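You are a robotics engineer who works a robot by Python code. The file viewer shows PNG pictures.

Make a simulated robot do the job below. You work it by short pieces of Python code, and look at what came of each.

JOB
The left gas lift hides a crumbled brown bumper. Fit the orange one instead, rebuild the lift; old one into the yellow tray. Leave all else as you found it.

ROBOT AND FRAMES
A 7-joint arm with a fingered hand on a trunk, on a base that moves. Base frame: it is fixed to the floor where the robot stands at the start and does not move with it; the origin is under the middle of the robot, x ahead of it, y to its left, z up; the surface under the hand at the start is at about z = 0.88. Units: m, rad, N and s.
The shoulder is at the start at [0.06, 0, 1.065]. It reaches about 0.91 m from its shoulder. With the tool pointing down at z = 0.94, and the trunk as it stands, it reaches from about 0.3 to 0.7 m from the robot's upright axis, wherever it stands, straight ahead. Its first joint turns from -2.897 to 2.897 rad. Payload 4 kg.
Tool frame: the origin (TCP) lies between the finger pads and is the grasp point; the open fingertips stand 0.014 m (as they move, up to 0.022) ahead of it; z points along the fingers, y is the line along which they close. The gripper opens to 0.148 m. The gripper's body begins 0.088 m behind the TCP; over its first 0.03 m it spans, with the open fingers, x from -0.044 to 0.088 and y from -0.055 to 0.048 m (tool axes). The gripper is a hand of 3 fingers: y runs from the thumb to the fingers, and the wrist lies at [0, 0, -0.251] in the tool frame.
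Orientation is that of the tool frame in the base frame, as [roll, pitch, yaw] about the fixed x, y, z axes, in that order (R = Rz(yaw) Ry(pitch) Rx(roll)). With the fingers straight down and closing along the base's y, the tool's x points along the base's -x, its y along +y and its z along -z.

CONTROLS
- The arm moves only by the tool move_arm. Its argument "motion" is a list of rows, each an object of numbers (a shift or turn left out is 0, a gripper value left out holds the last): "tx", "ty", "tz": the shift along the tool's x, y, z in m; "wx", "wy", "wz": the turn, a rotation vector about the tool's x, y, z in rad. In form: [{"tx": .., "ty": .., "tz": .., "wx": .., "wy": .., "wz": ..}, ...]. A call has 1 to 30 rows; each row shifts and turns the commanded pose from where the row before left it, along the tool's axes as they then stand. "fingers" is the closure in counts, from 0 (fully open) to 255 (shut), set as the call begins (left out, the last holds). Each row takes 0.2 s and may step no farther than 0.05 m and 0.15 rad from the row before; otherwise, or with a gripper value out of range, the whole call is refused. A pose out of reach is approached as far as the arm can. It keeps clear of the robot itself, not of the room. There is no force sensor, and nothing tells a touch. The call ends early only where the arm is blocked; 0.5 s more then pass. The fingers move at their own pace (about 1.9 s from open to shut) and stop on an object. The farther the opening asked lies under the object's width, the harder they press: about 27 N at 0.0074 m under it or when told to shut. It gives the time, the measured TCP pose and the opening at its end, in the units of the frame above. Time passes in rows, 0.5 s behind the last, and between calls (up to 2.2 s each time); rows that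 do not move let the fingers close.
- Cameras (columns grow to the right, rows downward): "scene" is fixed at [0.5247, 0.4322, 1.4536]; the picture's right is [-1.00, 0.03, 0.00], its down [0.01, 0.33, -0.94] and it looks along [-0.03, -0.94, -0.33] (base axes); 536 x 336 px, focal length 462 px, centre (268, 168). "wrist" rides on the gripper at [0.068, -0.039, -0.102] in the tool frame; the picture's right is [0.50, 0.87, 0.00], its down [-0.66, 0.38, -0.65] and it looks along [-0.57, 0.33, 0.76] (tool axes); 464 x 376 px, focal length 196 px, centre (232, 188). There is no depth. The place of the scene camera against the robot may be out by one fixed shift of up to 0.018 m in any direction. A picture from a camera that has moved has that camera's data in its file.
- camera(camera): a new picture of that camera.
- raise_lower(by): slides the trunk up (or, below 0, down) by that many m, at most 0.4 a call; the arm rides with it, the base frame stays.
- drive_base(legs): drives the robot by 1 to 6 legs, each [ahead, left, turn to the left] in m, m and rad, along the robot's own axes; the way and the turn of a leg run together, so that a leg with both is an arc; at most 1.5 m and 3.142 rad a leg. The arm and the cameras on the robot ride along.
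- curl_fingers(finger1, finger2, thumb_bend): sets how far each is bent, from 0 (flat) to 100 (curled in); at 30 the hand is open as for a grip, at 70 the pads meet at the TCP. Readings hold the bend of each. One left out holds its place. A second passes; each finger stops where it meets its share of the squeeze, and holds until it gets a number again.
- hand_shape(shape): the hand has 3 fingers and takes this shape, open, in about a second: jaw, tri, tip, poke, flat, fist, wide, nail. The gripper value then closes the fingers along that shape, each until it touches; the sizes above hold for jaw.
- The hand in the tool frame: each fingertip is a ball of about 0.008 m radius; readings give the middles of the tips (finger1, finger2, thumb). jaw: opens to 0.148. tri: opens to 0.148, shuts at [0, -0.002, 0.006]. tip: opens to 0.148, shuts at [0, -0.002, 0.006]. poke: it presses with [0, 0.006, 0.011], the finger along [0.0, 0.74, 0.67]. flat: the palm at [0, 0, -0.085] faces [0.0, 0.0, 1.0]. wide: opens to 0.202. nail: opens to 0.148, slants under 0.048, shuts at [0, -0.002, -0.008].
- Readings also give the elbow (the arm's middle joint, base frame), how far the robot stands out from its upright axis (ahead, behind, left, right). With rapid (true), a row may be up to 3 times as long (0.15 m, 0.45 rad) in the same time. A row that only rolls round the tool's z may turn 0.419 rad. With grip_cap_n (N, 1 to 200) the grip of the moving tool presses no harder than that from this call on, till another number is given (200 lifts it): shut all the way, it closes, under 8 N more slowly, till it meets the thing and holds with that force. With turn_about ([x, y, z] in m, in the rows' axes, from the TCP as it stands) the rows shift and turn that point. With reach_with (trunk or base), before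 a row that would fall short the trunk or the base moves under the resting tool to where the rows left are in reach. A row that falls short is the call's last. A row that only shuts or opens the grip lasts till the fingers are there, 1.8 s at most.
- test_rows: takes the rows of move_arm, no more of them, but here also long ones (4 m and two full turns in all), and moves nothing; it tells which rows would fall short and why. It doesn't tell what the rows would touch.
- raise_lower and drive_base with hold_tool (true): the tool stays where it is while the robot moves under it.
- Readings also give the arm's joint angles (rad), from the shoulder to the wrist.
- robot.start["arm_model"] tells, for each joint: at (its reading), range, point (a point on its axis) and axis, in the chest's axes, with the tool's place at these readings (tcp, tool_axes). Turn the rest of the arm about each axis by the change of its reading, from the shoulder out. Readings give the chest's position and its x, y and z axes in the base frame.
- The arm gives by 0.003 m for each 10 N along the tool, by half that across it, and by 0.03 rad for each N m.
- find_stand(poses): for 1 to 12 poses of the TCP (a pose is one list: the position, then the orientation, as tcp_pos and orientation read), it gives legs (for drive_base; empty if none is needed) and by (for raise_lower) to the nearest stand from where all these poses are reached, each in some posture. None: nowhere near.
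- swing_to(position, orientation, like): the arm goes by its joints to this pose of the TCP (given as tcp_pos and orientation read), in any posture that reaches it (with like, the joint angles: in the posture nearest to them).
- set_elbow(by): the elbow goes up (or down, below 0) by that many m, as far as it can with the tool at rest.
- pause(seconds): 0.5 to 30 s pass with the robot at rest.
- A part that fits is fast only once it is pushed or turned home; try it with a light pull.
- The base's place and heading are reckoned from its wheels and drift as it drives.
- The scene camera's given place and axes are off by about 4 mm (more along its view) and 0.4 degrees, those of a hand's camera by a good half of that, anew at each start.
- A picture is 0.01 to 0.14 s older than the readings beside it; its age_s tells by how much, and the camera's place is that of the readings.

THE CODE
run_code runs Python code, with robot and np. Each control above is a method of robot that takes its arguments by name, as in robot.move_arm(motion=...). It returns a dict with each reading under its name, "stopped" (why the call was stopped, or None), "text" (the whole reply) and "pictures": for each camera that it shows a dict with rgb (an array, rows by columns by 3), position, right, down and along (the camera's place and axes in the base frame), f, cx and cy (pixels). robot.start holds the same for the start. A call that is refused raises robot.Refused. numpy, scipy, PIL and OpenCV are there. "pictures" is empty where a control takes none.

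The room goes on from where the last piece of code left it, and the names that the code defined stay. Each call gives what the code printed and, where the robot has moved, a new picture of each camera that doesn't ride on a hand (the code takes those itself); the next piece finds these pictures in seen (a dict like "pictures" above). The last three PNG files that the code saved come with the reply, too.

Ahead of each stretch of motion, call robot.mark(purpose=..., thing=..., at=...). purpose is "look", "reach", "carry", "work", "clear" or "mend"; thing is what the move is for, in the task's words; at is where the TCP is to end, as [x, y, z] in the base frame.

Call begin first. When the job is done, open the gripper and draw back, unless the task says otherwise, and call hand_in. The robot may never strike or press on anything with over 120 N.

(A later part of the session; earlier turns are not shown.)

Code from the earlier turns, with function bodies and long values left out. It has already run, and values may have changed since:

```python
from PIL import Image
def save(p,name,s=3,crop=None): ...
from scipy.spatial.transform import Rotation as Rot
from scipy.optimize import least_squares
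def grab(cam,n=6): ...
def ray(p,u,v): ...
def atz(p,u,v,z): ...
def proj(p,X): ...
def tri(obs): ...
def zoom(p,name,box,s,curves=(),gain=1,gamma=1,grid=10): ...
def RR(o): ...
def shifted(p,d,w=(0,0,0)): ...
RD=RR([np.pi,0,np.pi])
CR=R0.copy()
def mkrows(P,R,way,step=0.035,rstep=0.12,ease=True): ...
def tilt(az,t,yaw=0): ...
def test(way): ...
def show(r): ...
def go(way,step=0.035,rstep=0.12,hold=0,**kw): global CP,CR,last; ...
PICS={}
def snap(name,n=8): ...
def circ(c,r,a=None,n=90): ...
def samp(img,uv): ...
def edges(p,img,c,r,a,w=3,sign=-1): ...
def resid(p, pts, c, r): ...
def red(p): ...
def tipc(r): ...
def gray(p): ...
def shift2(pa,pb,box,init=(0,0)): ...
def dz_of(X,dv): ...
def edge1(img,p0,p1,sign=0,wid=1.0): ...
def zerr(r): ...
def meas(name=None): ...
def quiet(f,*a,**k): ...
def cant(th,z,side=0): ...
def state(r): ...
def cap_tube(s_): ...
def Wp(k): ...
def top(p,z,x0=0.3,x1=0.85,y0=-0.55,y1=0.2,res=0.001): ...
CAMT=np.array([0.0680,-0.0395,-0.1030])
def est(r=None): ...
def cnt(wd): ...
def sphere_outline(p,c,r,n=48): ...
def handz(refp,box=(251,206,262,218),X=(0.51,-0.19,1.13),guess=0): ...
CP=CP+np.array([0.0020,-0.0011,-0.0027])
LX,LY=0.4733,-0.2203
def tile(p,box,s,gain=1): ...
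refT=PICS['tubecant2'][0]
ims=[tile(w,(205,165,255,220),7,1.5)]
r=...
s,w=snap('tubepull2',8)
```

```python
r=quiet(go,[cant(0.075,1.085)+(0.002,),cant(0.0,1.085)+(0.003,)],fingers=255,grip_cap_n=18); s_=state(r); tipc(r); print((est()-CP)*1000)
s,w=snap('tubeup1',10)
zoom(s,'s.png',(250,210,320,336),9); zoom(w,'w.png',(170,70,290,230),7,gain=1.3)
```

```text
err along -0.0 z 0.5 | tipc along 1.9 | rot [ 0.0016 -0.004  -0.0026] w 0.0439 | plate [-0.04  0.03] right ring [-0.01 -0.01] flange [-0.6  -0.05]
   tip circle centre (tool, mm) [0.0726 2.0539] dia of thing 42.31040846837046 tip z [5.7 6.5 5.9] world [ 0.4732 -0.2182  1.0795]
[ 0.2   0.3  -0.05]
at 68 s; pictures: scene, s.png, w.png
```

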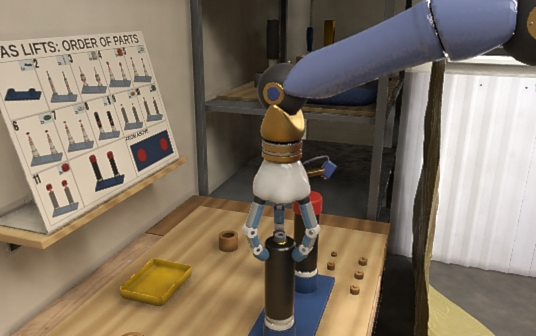

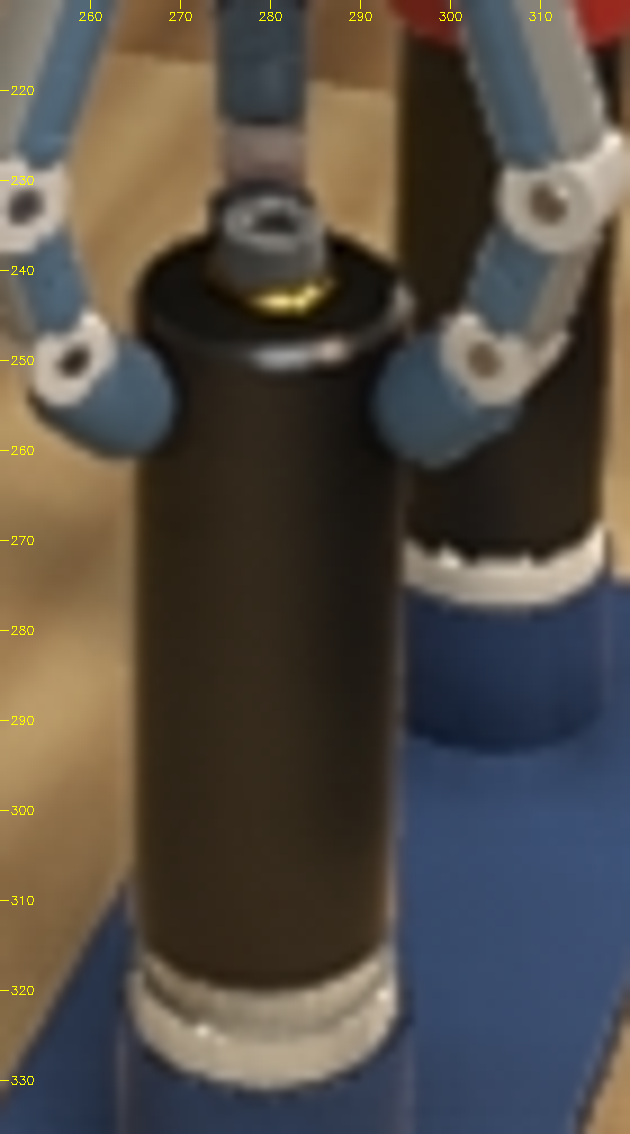

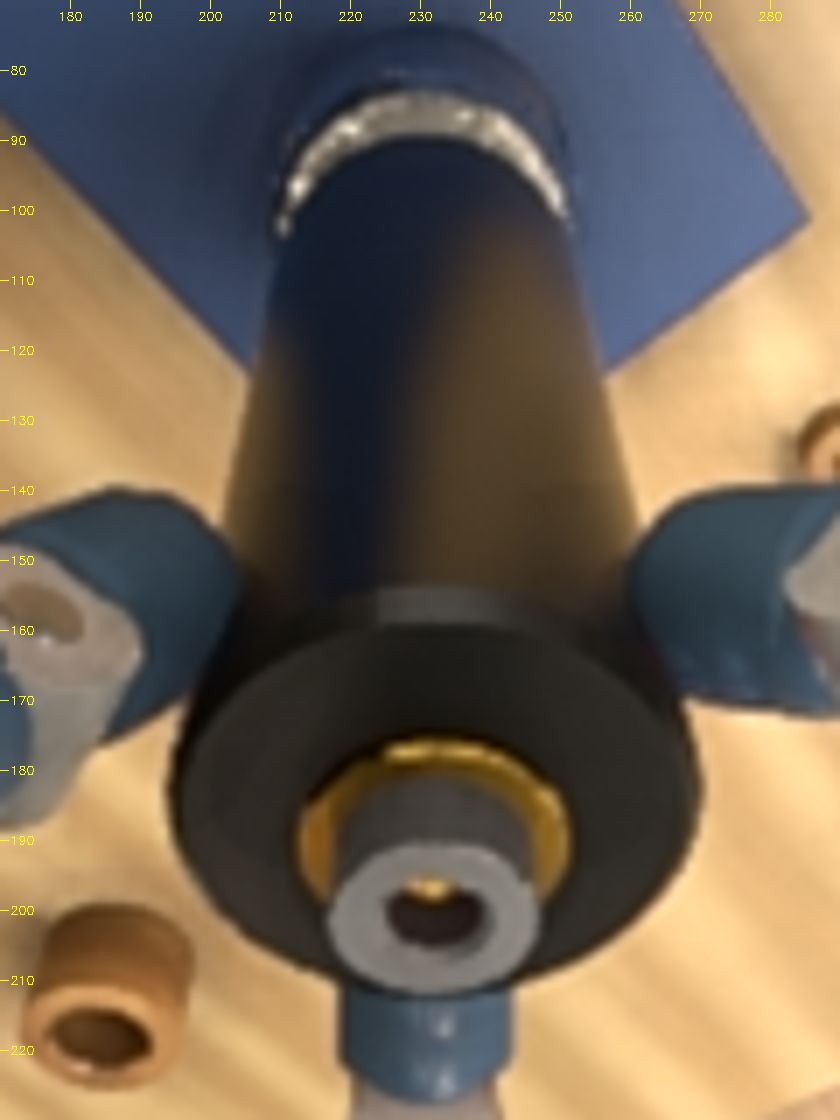

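```python
def smooth(pts,vmax=0.02,amax=0.005,Rs=None):
    """way points -> rows along a rounded path with soft start and stop"""
    from scipy.interpolate import PchipInterpolator
    P=np.array([CP]+[np.array(p,float) for p in pts]); d=np.r_[0,np.cumsum(np.linalg.norm(np.diff(P,axis=0),axis=1))]
    f=PchipInterpolator(d,P); t=np.linspace(0,d[-1],400); Q=f(t); L=np.r_[0,np.cumsum(np.linalg.norm(np.diff(Q,axis=0),axis=1))]
    n=1
    while True:
        v=np.minimum(np.minimum(amax*np.arange(1,n+1),amax*np.arange(n,0,-1)),vmax)
        if v.sum()>=L[-1]: break
        n+=1
    sv=np.cumsum(v)*L[-1]/v.sum(); tt=np.interp(sv,L,t)
    if Rs is None: return [(f(x),None,0.05) for x in tt]
    from scipy.spatial.transform import Slerp
    sl=Slerp(d,Rot.from_matrix(np.array([CR]+list(Rs))))
    return [(f(x),sl(min(x,d[-1])).as_matrix(),0.05) for x in tt]
TUBEPARK=np.array([0.64,-0.05,1.0145])
robot.mark(purpose='carry',thing='outer tube with brass washer and ring, to a free spot',at=TUBEPARK.tolist())
r=go(smooth([[LX,LY-0.0007,1.105]],0.005,0.003)); 
s,w=snap('tubeup2',8); zoom(w,'c.png',(170,70,290,230),5,gain=1.3)
r=go(smooth([[LX,LY-0.001,1.238]],0.02,0.005)); tipc(r)
s,w=snap('tubeup3',10)
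zoom(s,'s.png',(245,215,315,336),9); zoom(w,'w.png',(170,50,290,230),6,gain=1.3)
```

```text
t 69.0 stopped None tcp [ 0.4721 -0.2209  1.1059] err [-1.2  0.1  0.9] rot err [ 0.0006 -0.004  -0.0026] w 0.0439
   tips [[0.0248, 0.0167, 0.0048], [-0.0244, 0.0161, 0.0057], [-0.0002, -0.0271, 0.0059]] bend [59.0, 58.0, 59.0] q [0.553, 0.358, 0.077, 1.578, -0.026, 1.203, -2.039] elbow [0.1922, -0.0763, 1.4381] trunk [-0.57, 0.02] base [0.0012, 0.0015, -0.001]
t 71.5 stopped None tcp [ 0.4731 -0.222   1.236 ] err [-0.2 -0.7 -2. ] rot err [ 0.0006 -0.004  -0.0026] w 0.0441
   tips [[0.0248, 0.0167, 0.0048], [-0.0244, 0.0161, 0.0057], [-0.0002, -0.0271, 0.0059]] bend [59.0, 59.0, 58.0] q [0.55, 0.34, 0.08, 1.197, -0.024, 1.602, -2.044] elbow [0.1861, -0.0756, 1.4407] trunk [-0.57, 0.02] base [0.0012, 0.0015, -0.001]
   tip circle centre (tool, mm) [0.3804 1.6034] dia of thing 41.41853310159706 tip z [4.8 5.7 5.9] world [ 0.4727 -0.2204  1.2305]
at 71 s; pictures: scene, c.png, s.png, w.png
```

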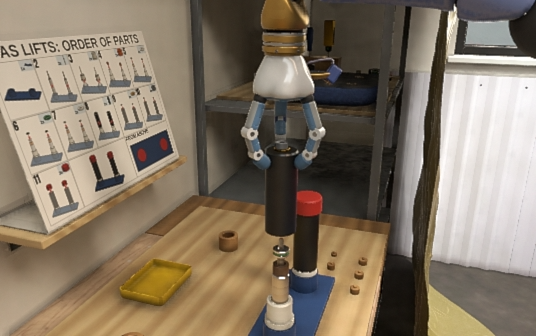

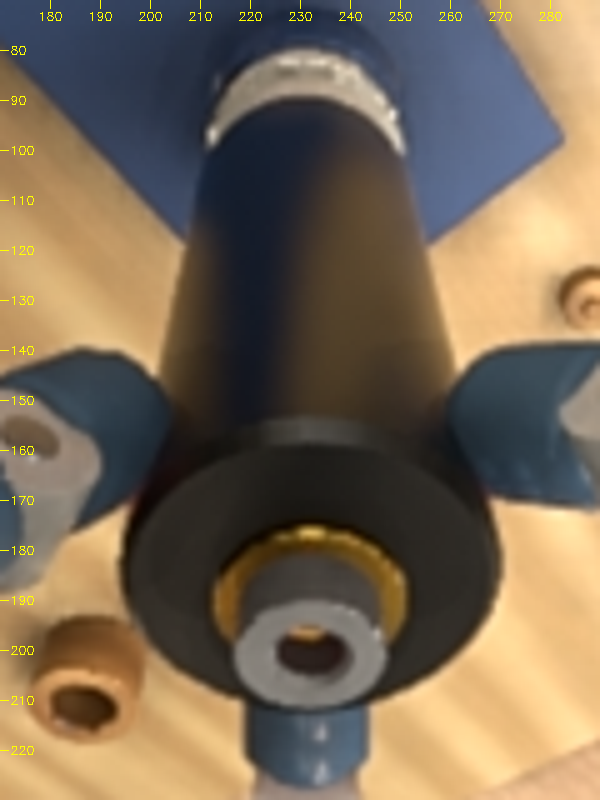

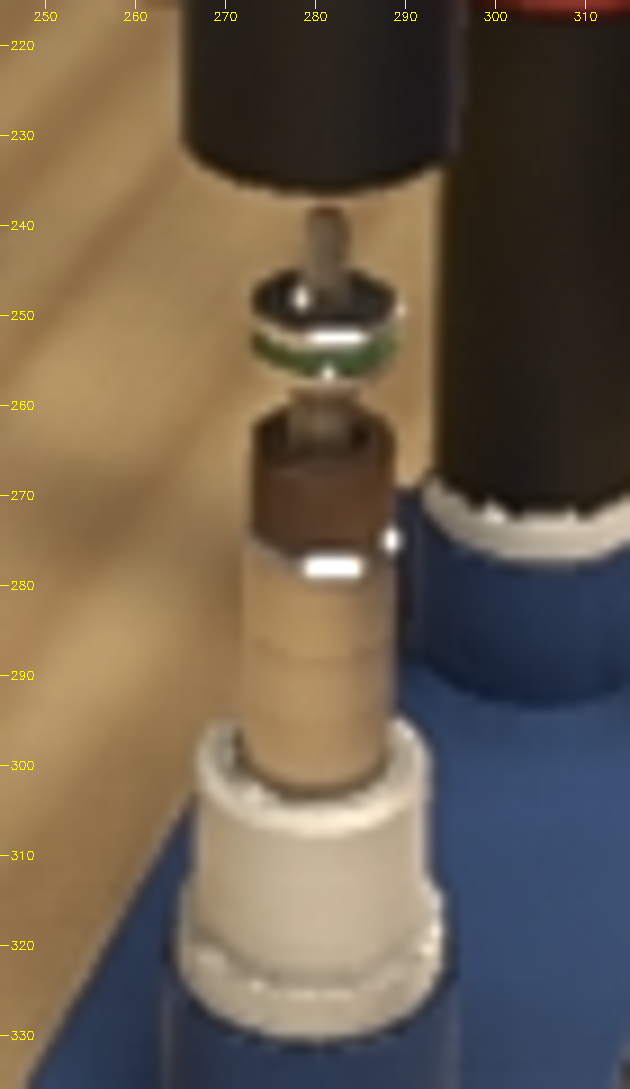

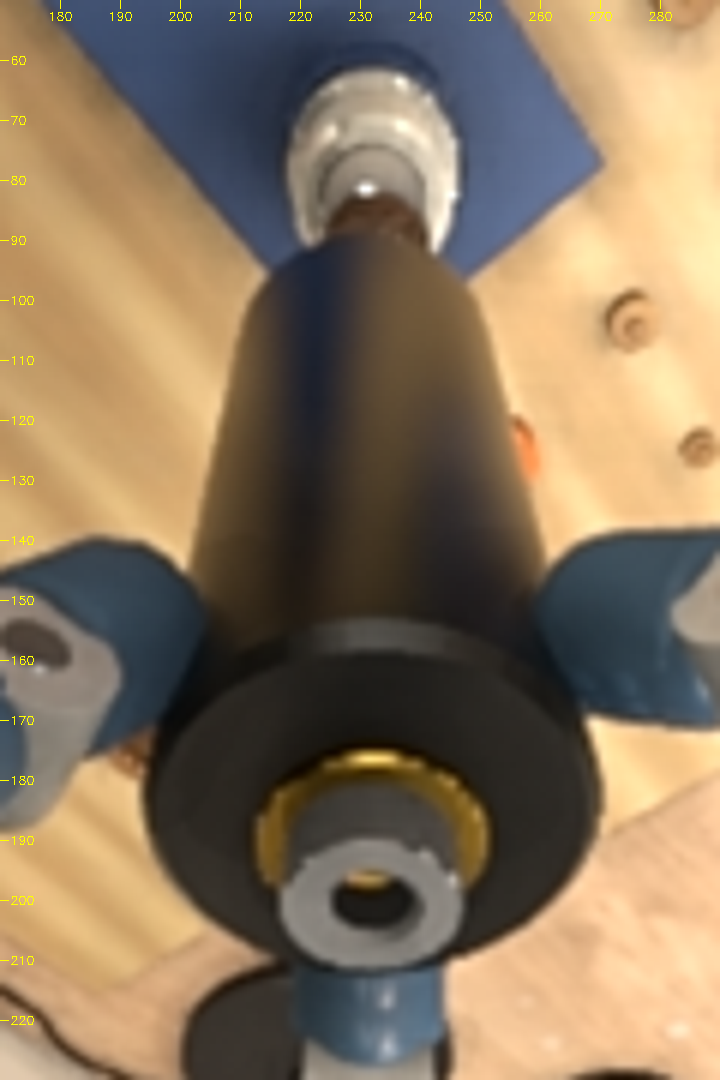

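```python
way=smooth([[0.51,-0.18,1.236],[0.585,-0.10,1.16],[0.635,-0.054,1.07],[0.64,-0.05,1.026]],0.022,0.004)
rows,_,_=mkrows(CP,CR,way); print(len(rows),robot.test_rows(motion=rows)['text'])
r=go(way); tipc(r); print((est()-CP)*1000)
s,w=snap('tubecarry',10)
zoom(w,'w.png',(170,50,290,230),6,gain=1.3); zoom(s,'s.png',(262,230,302,290),18)
```

```text
21 every row is in reach
fingertips at the last pose, as now bent (base frame): [[0.614, -0.034, 1.021], [0.664, -0.034, 1.021], [0.639, -0.077, 1.021]]
t 76.8 stopped None tcp [ 0.6386 -0.0504  1.0266] err [-1.4 -0.4  0.6] rot err [ 0.0006 -0.004  -0.0026] w 0.0439
   tips [[0.0248, 0.0167, 0.0048], [-0.0252, 0.0161, 0.0057], [0.0004, -0.0278, 0.0054]] bend [58.0, 59.0, 59.0] q [0.147, 0.782, 0.11, 1.124, -0.08, 1.237, -1.607] elbow [0.3223, -0.0346, 1.3484] trunk [-0.57, 0.02] base [0.0012, 0.0015, -0.001]
   tip circle centre (tool, mm) [-0.0196  1.3695] dia of thing 42.34509626985037 tip z [4.8 5.7 5.4] world [ 0.6386 -0.049   1.0213]
[-1.1  0.   0.1]
at 77 s; pictures: scene, w.png, s.png
```

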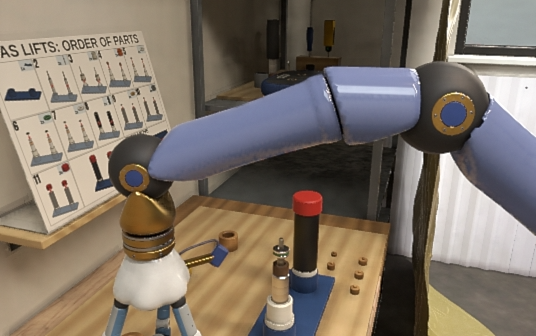

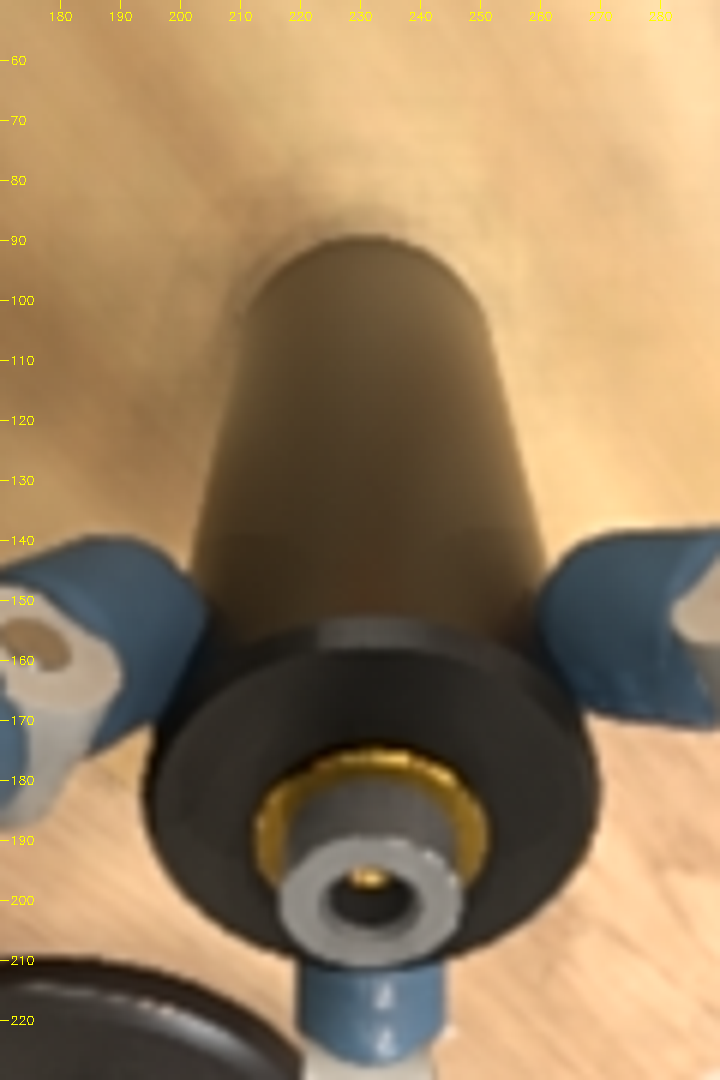

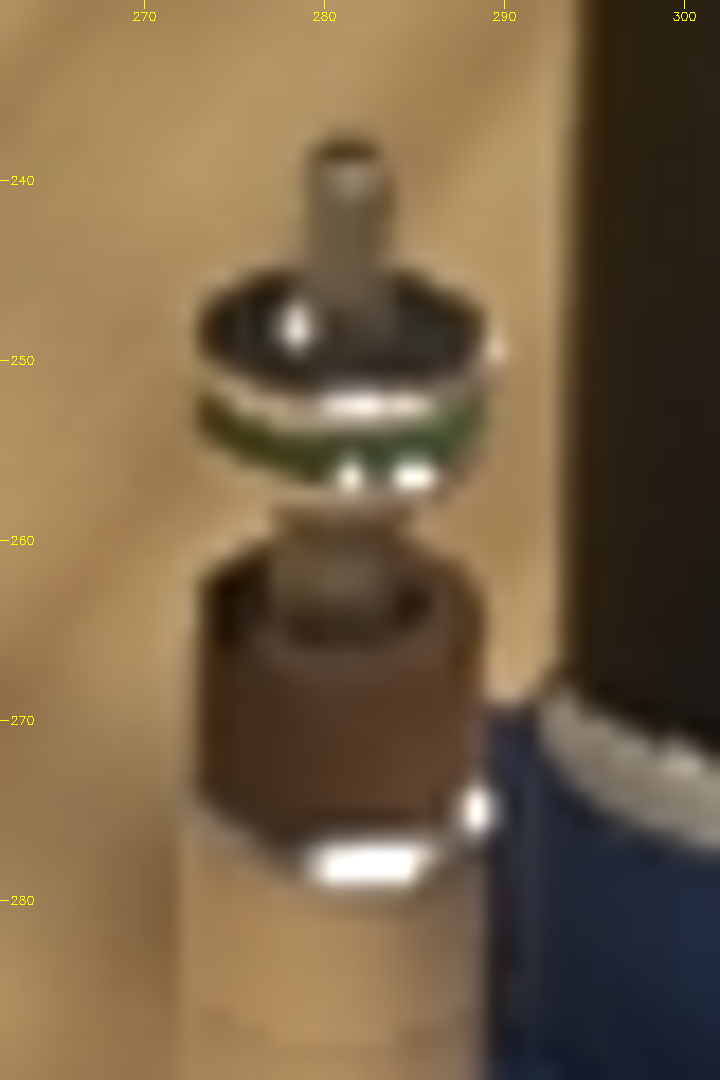

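```python
for z in (1.018,1.0155,1.0135,1.0115,1.0095):
    r=quiet(go,[([0.64,-0.05,z],RD,0.003)]); e=est()-CP
    print(z,e*1000)
    if e[2]>0.0018: break
s,w=snap('tubedown',8); zoom(w,'w.png',(170,50,290,230),6,gain=1.3)
```

```text
1.018 [-0.45 -0.7   1.1 ]
1.0155 [-0.5  -0.25  0.5 ]
1.0135 [-0.7 -0.3  2.3]
at 79 s; pictures: scene, w.png
```

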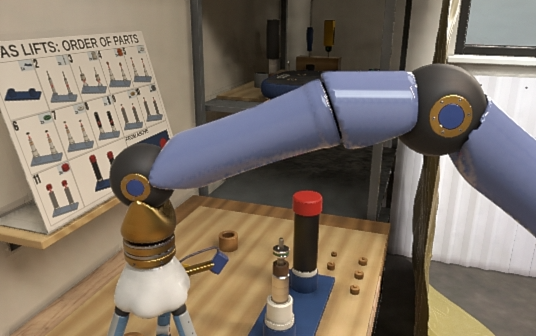

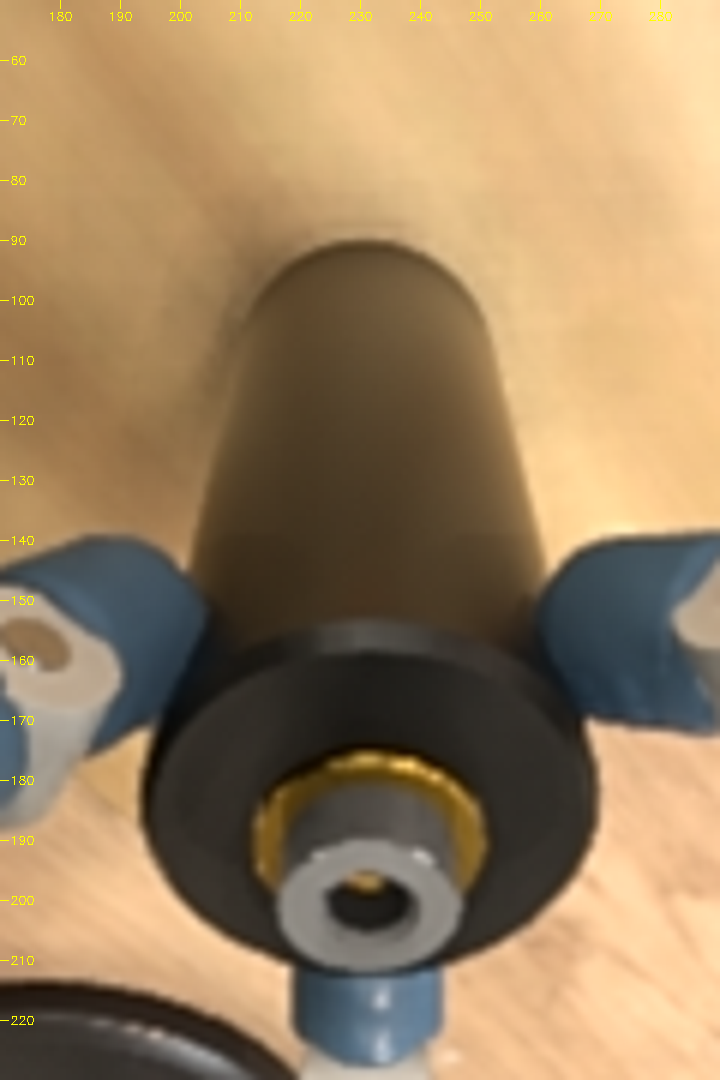

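```python
TUBEPARK=np.array([0.64,-0.05,1.0152])
robot.mark(purpose='clear',thing='outer tube',at=[0.64,-0.05,1.075])
r=go([(TUBEPARK,RD)],hold=3,fingers=cnt(0.064)); tipc(r)
r=go(smooth([[0.64,-0.05,1.075]],0.02,0.008))
s,w0=snap('tubeleft',8); zoom(w0,'c.png',(170,50,290,200),6,gain=1.3)
robot.mark(purpose='reach',thing='washers and green bearing on the rod',at=[0.472,-0.22,1.078])
r=go(smooth([[0.58,-0.11,1.125],[0.49,-0.20,1.14],[0.4725,-0.2205,1.122]],0.035,0.01),fingers=cnt(0.042)); tipc(r); print((est()-CP)*1000)
s,w=snap('prestack',12)
zoom(s,'s.png',(250,205,320,285),13); zoom(w,'w.png',(190,110,270,200),11,gain=1.2)
```

```text
t 80.6 stopped None tcp [ 0.6388 -0.0504  1.0159] err [-1.2 -0.4  0.7] rot err [ 0.0016 -0.004  -0.0026] w 0.0636
   tips [[0.0339, 0.0212, 0.0061], [-0.0337, 0.0203, 0.0055], [0.0002, -0.0387, 0.0062]] bend [53.0, 53.0, 53.0] q [0.147, 0.792, 0.11, 1.138, -0.082, 1.211, -1.607] elbow [0.3247, -0.035, 1.3473] trunk [-0.57, 0.02] base [0.0012, 0.0015, -0.001]
   tip circle centre (tool, mm) [0.3678 0.6355] dia of thing 62.67167557040378 tip z [6.1 5.5 6.2] world [ 0.6385 -0.0498  1.01  ]
t 82.1 stopped None tcp [ 0.6398 -0.0489  1.0768] err [-0.2  1.1  1.8] rot err [ 0.0016 -0.004  -0.0026] w 0.0636
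   tips [[0.0339, 0.0197, 0.0057], [-0.0337, 0.0203, 0.0055], [0.0002, -0.0387, 0.0062]] bend [53.0, 53.0, 53.0] q [0.147, 0.752, 0.117, 1.023, -0.08, 1.367, -1.611] elbow [0.314, -0.0341, 1.3548] trunk [-0.57, 0.02] base [0.0012, 0.0015, -0.001]
t 84.7 stopped None tcp [ 0.4708 -0.2231  1.1207] err [-1.7 -2.6 -1.3] rot err [ 0.0036 -0.002  -0.0006] w 0.042
   tips [[0.0238, 0.0136, 0.0062], [-0.0244, 0.014, 0.006], [0.0002, -0.0284, 0.0057]] bend [59.0, 59.0, 59.0] q [0.541, 0.346, 0.059, 1.546, -0.017, 1.25, -2.049] elbow [0.1903, -0.0773, 1.438] trunk [-0.57, 0.02] base [0.0012, 0.0015, -0.001]
   tip circle centre (tool, mm) [-0.418  -0.4223] dia of thing 39.969147509223305 tip z [6.2 6.  5.7] world [ 0.4712 -0.2235  1.1147]
[-1.3  -1.65 -0.85]
at 85 s; pictures: scene, c.png, s.png, w.png
```

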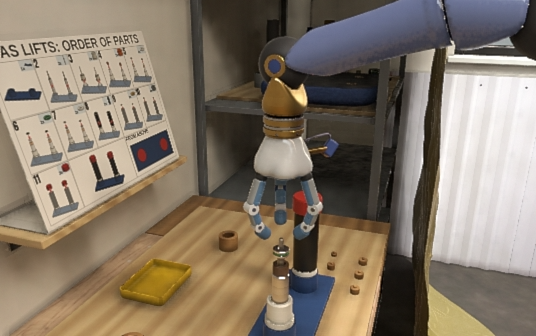

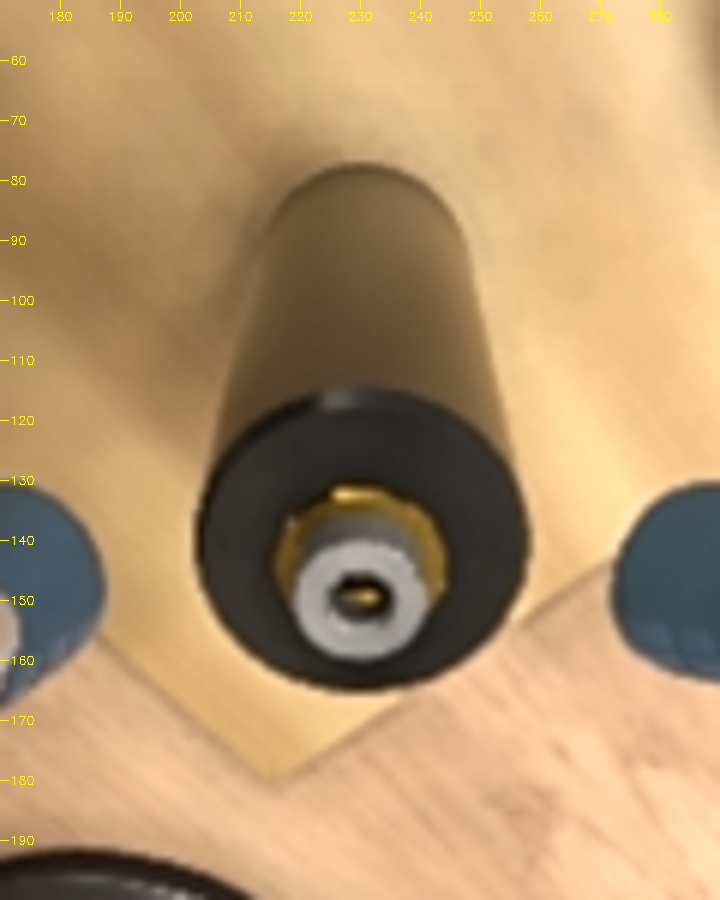

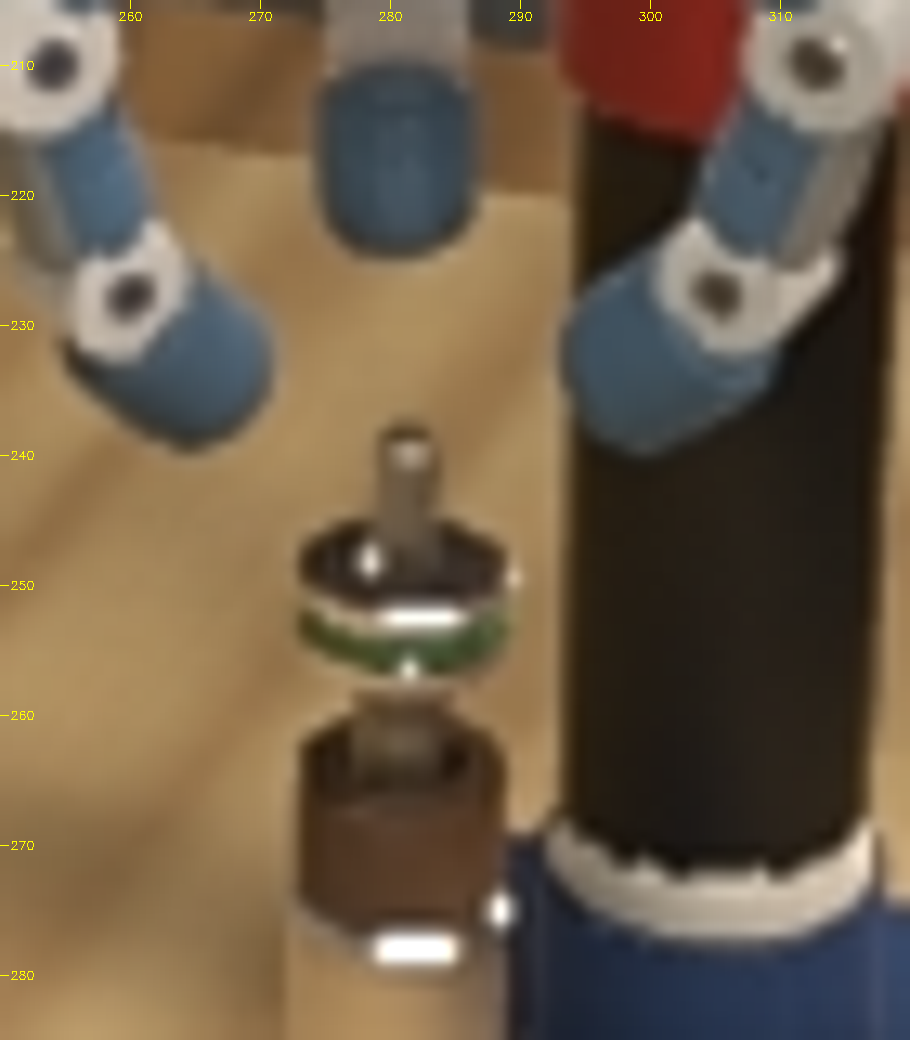

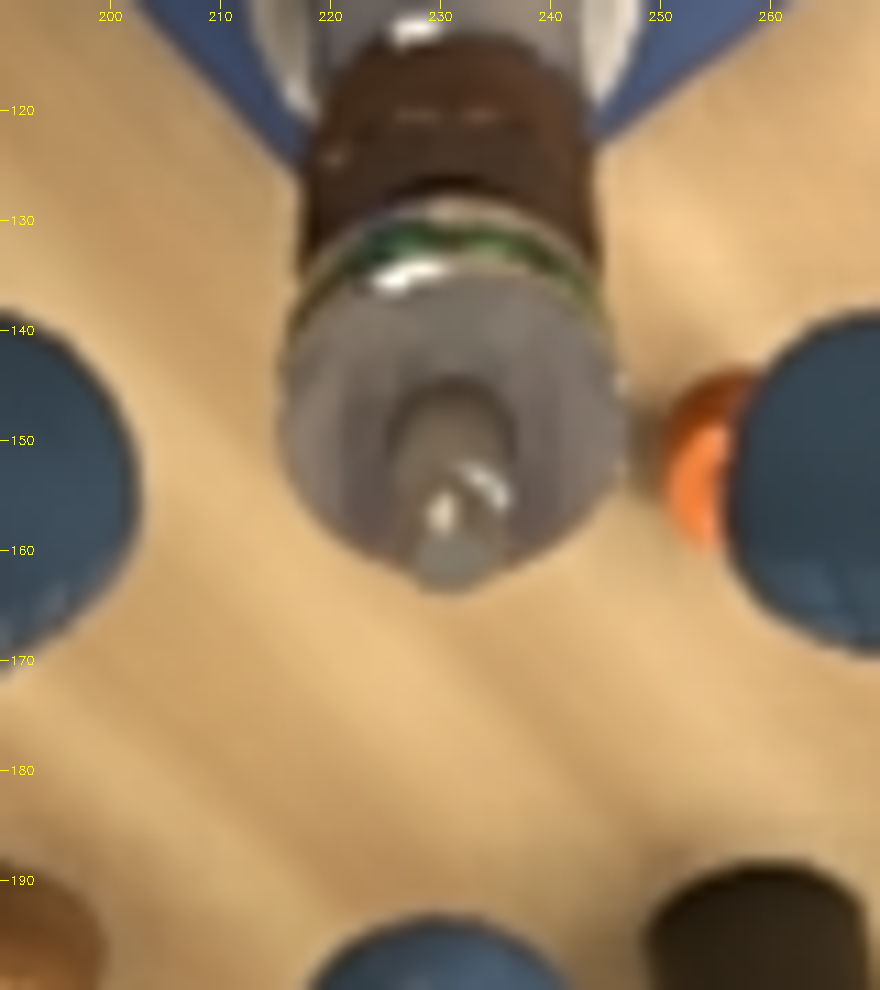

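```python
CR_AX=np.array([[0.5,0.8660,0.0],[-0.6558,0.3778,-0.6535],[-0.5656,0.3274,0.7569]])
CR_AX=Rot.from_matrix(CR_AX.T).as_matrix().T
def toolcam(p):
    """the wrist picture with the (calibrated) camera in a frame at the TCP with base-like axes (hand straight down)"""
    q=dict(p); r_,d_,a_=[RD@v for v in CR_AX]
    q['position']=RD@CAMT+0.0012*r_-0.0016*d_
    a2=a_+0.0022*r_-0.002*d_; a2/=np.linalg.norm(a2); r2=r_-a2*(r_@a2); r2/=np.linalg.norm(r2)
    q['right'],q['down'],q['along']=r2,np.cross(a2,r2),a2
    return q
def chroma(p):
    a=p['rgb']; return (a[...,0]-a[...,2])
def fitcirc(q,img,c,r,a,sign=0,w=3,free='xyr',it=3):
    x=np.r_[c,r].astype(float); idx=['xyzr'.index(k) for k in free]
    for i in range(it):
        e,g=edges(q,img,x[:3],x[3],a,w if i==0 else min(w,2),sign)
        def f(v): y=x.copy(); y[idx]=v; return resid(q,e,y[:3],y[3])
        res=least_squares(f,x[idx],loss='soft_l1',f_scale=0.3,x_scale=0.001,diff_step=None); x[idx]=res.x
    return x,np.std(res.fun),e
def rel(q,u,v,z): return atz(q,u,v,z)
q=toolcam(w)
print(rel(q,231.1,148.7,1.081-est()[2])*1000, rel(q,230.9,160.8,1.098-est()[2])*1000)
print('check nutB',rel(toolcam(PICS['nutB'][1]),230.2,176.6,-0.0009)*1000)
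r=go(smooth([[0.4724,-0.2201,1.0765]],0.015,0.005)); tipc(r); print(est(),(est()-CP)*1000)
s,w=snap('stackA',16)
zoom(s,'s.png',(256,225,306,280),18); zoom(w,'w.png',(195,135,265,210),13,gain=1.2)
```

```text
[ -0.3363   0.5908 -40.15  ] [  0.3345   0.8285 -23.15  ]
check nutB [-1.2215 -0.5449 -0.9   ]
t 86.4 stopped None tcp [ 0.4705 -0.2208  1.0748] err [-1.9 -0.7 -1.7] rot err [ 0.0016 -0.002  -0.0026] w 0.042
   tips [[0.0238, 0.0136, 0.0062], [-0.0244, 0.014, 0.006], [0.0002, -0.0284, 0.0057]] bend [59.0, 59.0, 59.0] q [0.539, 0.382, 0.059, 1.635, -0.023, 1.126, -2.042] elbow [0.1978, -0.0801, 1.4313] trunk [-0.57, 0.02] base [0.0012, 0.0015, -0.001]
   tip circle centre (tool, mm) [-0.418  -0.4223] dia of thing 39.969147509223305 tip z [6.2 6.  5.7] world [ 0.4709 -0.2212  1.0688]
[ 0.4716 -0.2209  1.0752] [-0.85 -0.85 -1.3 ]
at 86 s; pictures: scene, s.png, w.png
```

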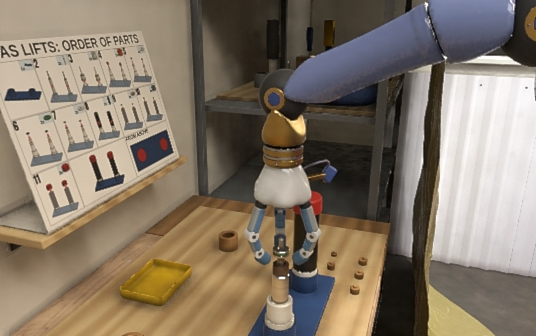

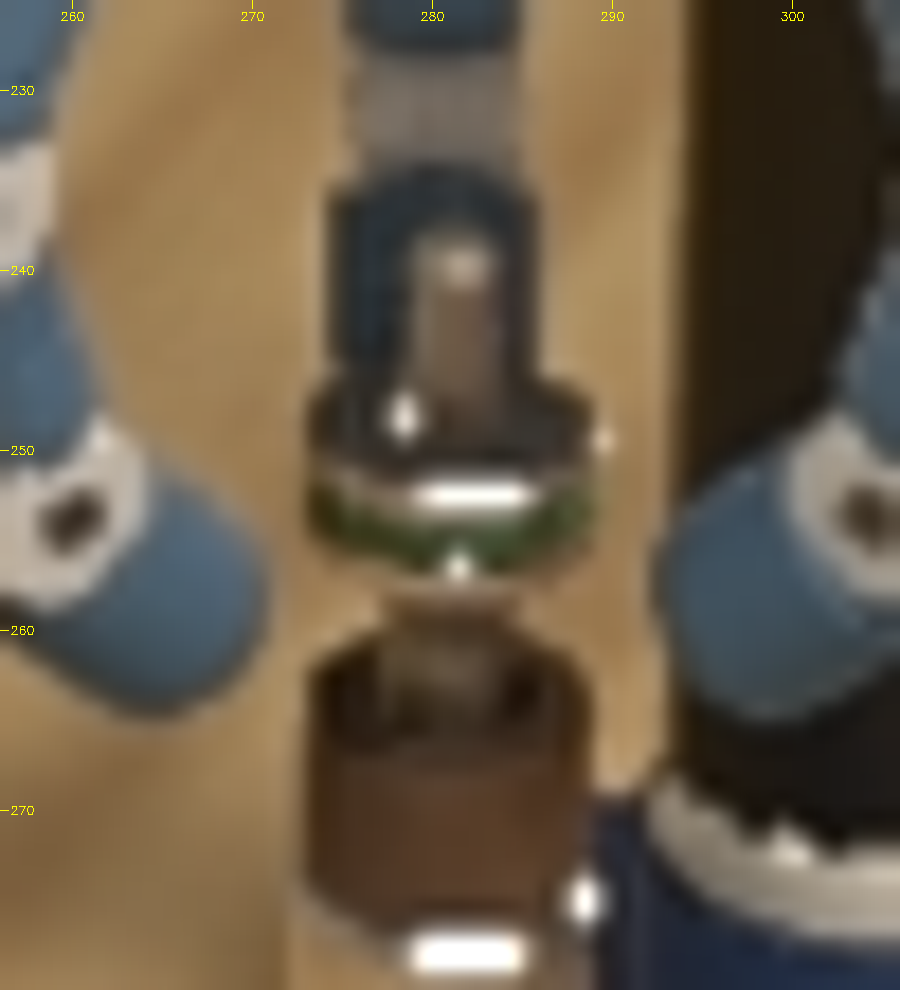

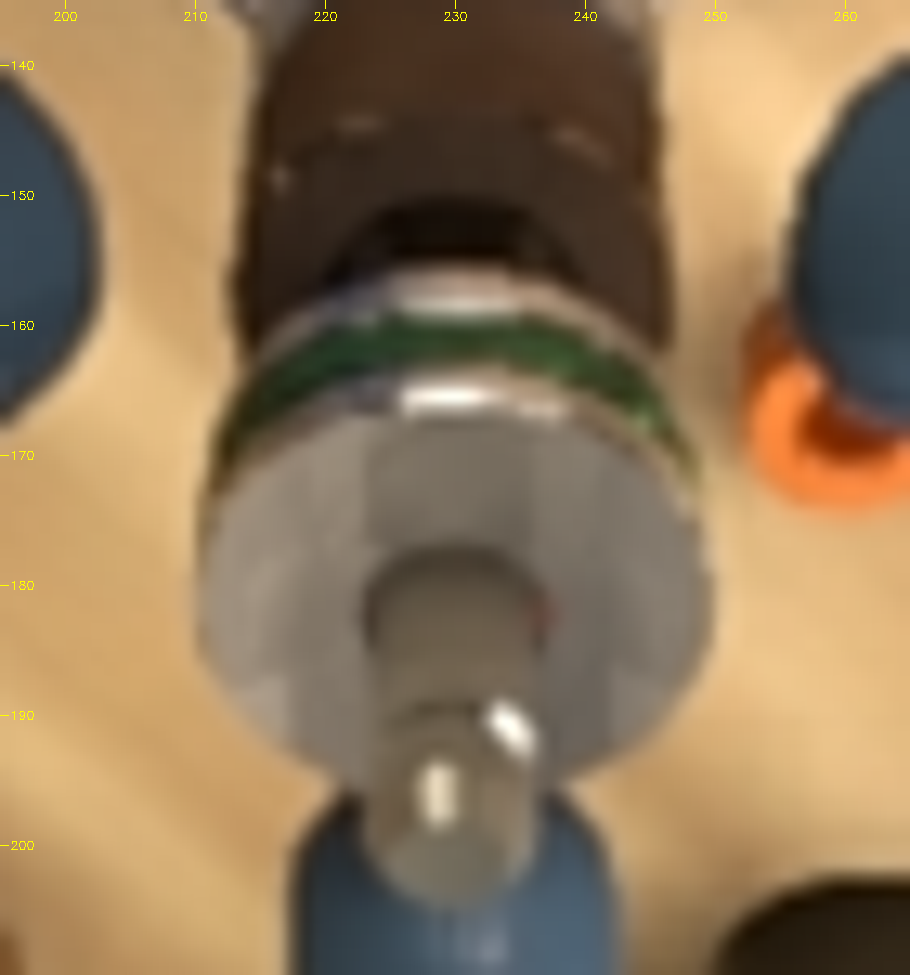

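```python
q=toolcam(w); E=np.array([0.866,0.5,0])
def z_on_edge(q,v,off):
    return least_squares(lambda z:proj(q,E*off+[0,0,z[0]])[1]-v,[0.0]).x[0]*1000
for n,v,off in (('bottom',155.2,-.0123),('j1',159.3,-.0123),('j2',163.7,-.0123),('top edge',166.8,-.0123),('top centre',181.5,0),('rod tip',201.3,0),('bumper top edge',144,-.0123)): print(n,round(z_on_edge(q,v,off),1))
g=gray(w); x,sd,e=fitcirc(q,chroma(w),[0,0,0.006],0.0123,np.radians(30)+np.r_[np.linspace(0.6,1.7,15),-np.linspace(0.6,1.7,15)],sign=1,free='xyr'); print(x*1000,sd)
for n,v in (('top edge',251.8),('j2',253.3),('j1',256.6),('bottom',258.2),('bumper top',266.5),('bumper bottom',277.5)):
    d=ray(s,281,v); print(n,(s['position']+d*(-0.2205+0.0123-s['position'][1])/d[1])[2])
```

```text
bottom -9.7
j1 -4.7
j2 0.3
top edge 3.7
top centre 2.6
rod tip 20.9
bumper top edge -25.0
[-1.84   -1.0225  6.     12.6153] 0.07878145509860324
top edge 1.0822634392117862
j2 1.0796125879237897
j1 1.0737581476605285
bottom 1.0709084037259506
bumper top 1.0560064214146156
bumper bottom 1.0359442497419913
at 86 s; pictures: none, as the robot has not moved
```

```python
r=go([([0.4724,-0.2201,1.0757],RD)],hold=4,fingers=cnt(0.022),grip_cap_n=2); tipc(r); print(est(),(est()-CP)*1000)
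s,w=snap('stackB',12)
zoom(s,'s.png',(256,225,306,280),16); zoom(w,'w.png',(195,135,265,210),13,gain=1.2)
```

```text
t 88.1 stopped None tcp [ 0.4707 -0.2206  1.0744] err [-1.7 -0.5 -1.3] rot err [ 0.0004 -0.     -0.0056] w 0.0256
   tips [[0.0167, 0.0096, 0.0055], [-0.0169, 0.0101, 0.005], [0.0005, -0.0198, 0.0058]] bend [64.0, 64.0, 63.0] q [0.539, 0.382, 0.059, 1.635, -0.023, 1.124, -2.042] elbow [0.1978, -0.0801, 1.4313] trunk [-0.57, 0.02] base [0.0012, 0.0015, -0.001]
   tip circle centre (tool, mm) [-0.2499 -0.2235] dia of thing 23.18167054515171 tip z [5.5 5.  5.8] world [ 0.4709 -0.2208  1.069 ]
[ 0.4717 -0.2208  1.0748] [-0.7  -0.7  -0.85]
at 88 s; pictures: scene, s.png, w.png
```

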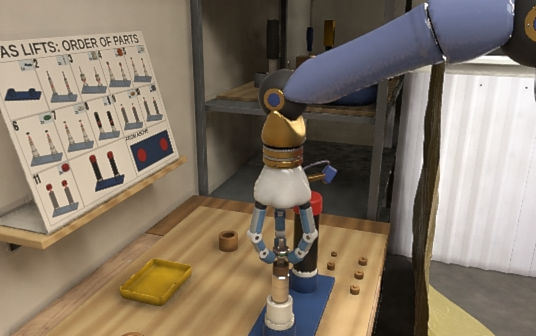

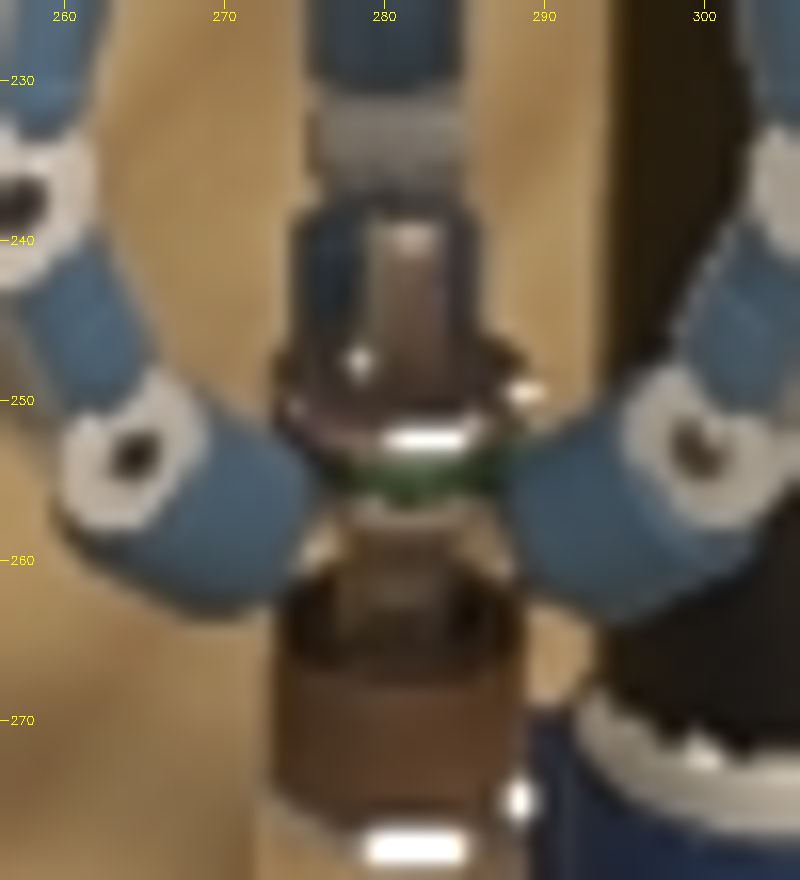

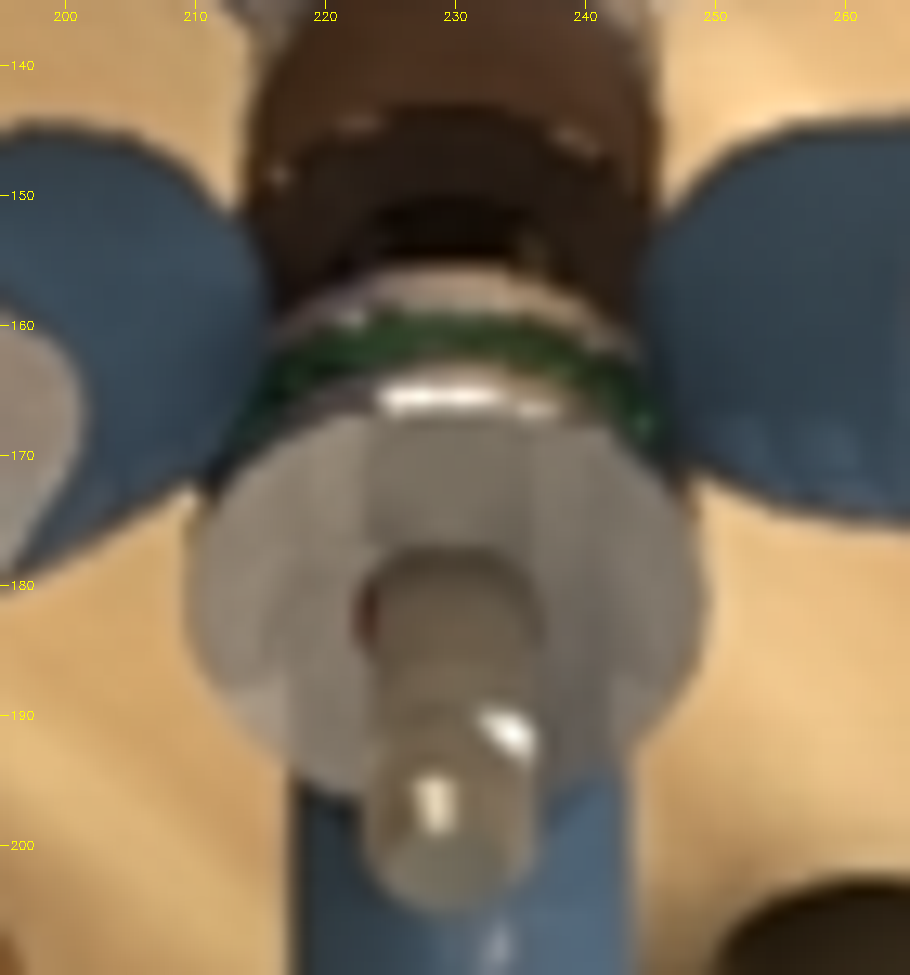

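```python
robot.mark(purpose='carry',thing='washers and green bearing, off the rod',at=[0.544,-0.123,0.92])
r=go([([0.4724,-0.2201,1.0837],RD,0.003)]); tipc(r); print(est(),(est()-CP)*1000)
s,w=snap('stackC',12)
zoom(s,'s.png',(256,225,306,280),16); zoom(w,'w.png',(195,135,265,210),13,gain=1.2)
```

```text
t 89.0 stopped None tcp [ 0.4714 -0.2199  1.0842] err [-1.   0.2  0.5] rot err [ 0.0004 -0.     -0.0056] w 0.0257
   tips [[0.0167, 0.0096, 0.0055], [-0.0169, 0.0102, 0.0067], [-0.0002, -0.0193, 0.0044]] bend [64.0, 64.0, 63.0] q [0.539, 0.374, 0.059, 1.623, -0.021, 1.145, -2.042] elbow [0.1977, -0.0784, 1.4324] trunk [-0.57, 0.02] base [0.0012, 0.0015, -0.001]
   tip circle centre (tool, mm) [-0.2744  0.1348] dia of thing 22.869972164330324 tip z [5.5 6.7 4.4] world [ 0.4717 -0.2198  1.0787]
[ 0.4711 -0.2197  1.0839] [-1.3   0.4   0.25]
at 89 s; pictures: scene, s.png, w.png
```

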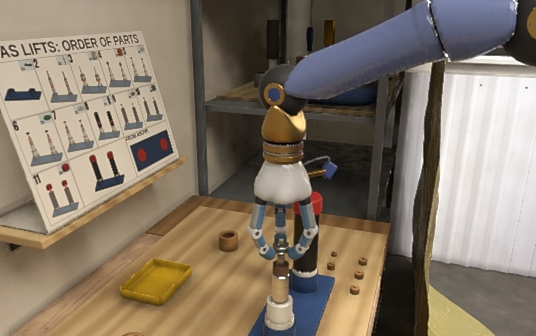

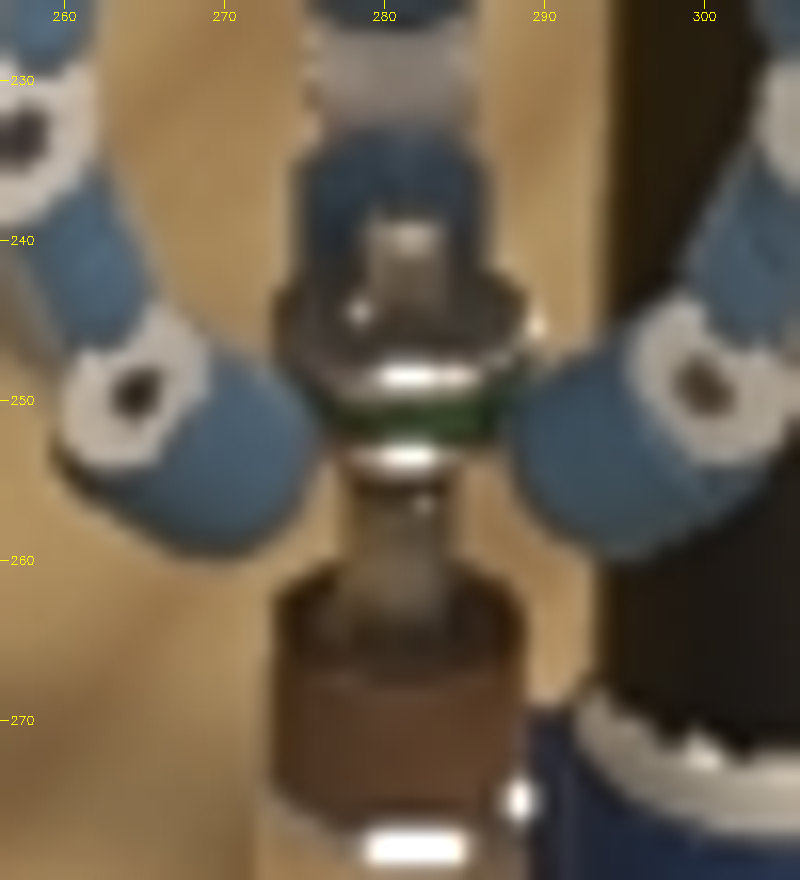

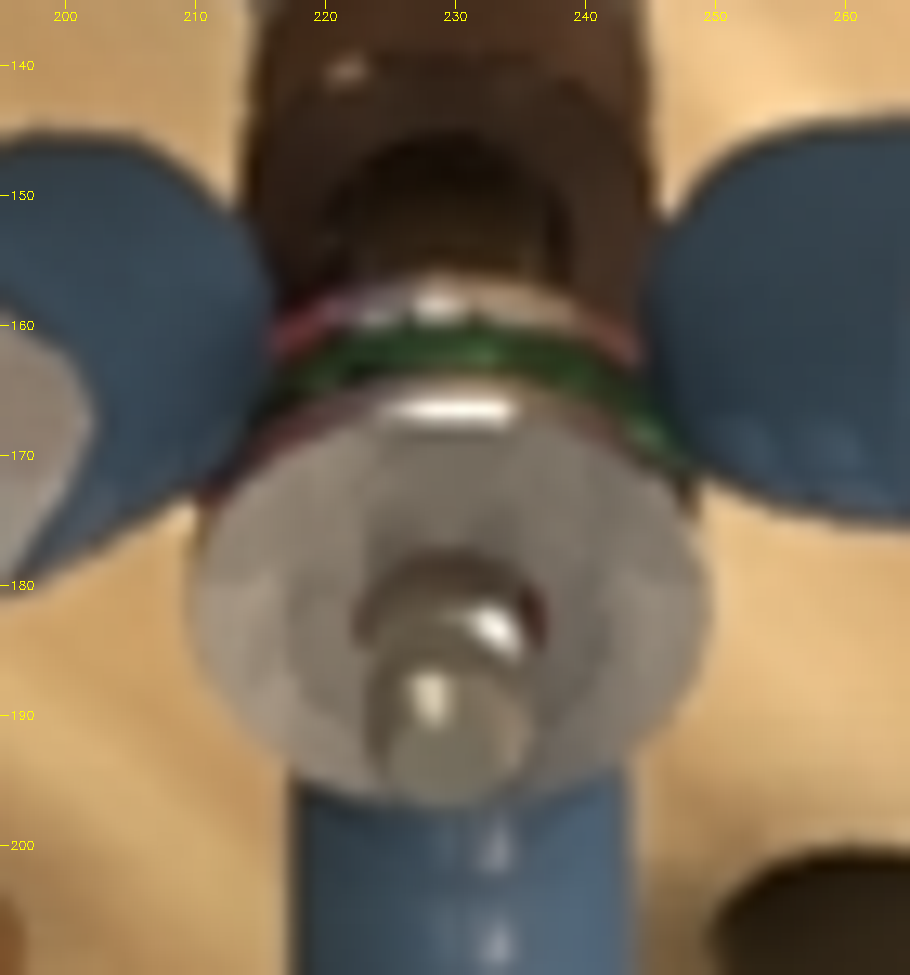

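```python
robot.mark(purpose='carry',thing='washers and green bearing, onto the orange bumper',at=[0.544,-0.123,0.92])
r=go(smooth([[0.4724,-0.2201,1.120]],0.006,0.003)); tipc(r)
s,w=snap('stackD',12)
zoom(s,'s.png',(256,205,306,280),12); zoom(w,'c.png',(195,135,265,210),11,gain=1.2)
x,sd,e=fitcirc(toolcam(w),chroma(w),[-0.0015,-0.001,0.005],0.0125,np.radians(30)+np.r_[np.linspace(0.7,1.6,15),-np.linspace(0.7,1.6,15)],sign=1,free='xyr'); print(x*1000,sd)
```

```text
t 91.0 stopped None tcp [ 0.4717 -0.2207  1.1198] err [-0.7 -0.6 -0.2] rot err [ 0.0004 -0.002  -0.0056] w 0.0257
   tips [[0.0167, 0.0096, 0.0055], [-0.0169, 0.0102, 0.0067], [-0.0002, -0.0193, 0.0044]] bend [64.0, 64.0, 63.0] q [0.539, 0.344, 0.061, 1.552, -0.019, 1.246, -2.044] elbow [0.1871, -0.0745, 1.4391] trunk [-0.57, 0.02] base [0.0012, 0.0015, -0.001]
   tip circle centre (tool, mm) [-0.2744  0.1348] dia of thing 22.869972164330324 tip z [5.5 6.7 4.4] world [ 0.472  -0.2206  1.1143]
[-0.3921 -0.1899  5.     12.759 ] 0.6124332689992161
at 91 s; pictures: scene, s.png, c.png
```

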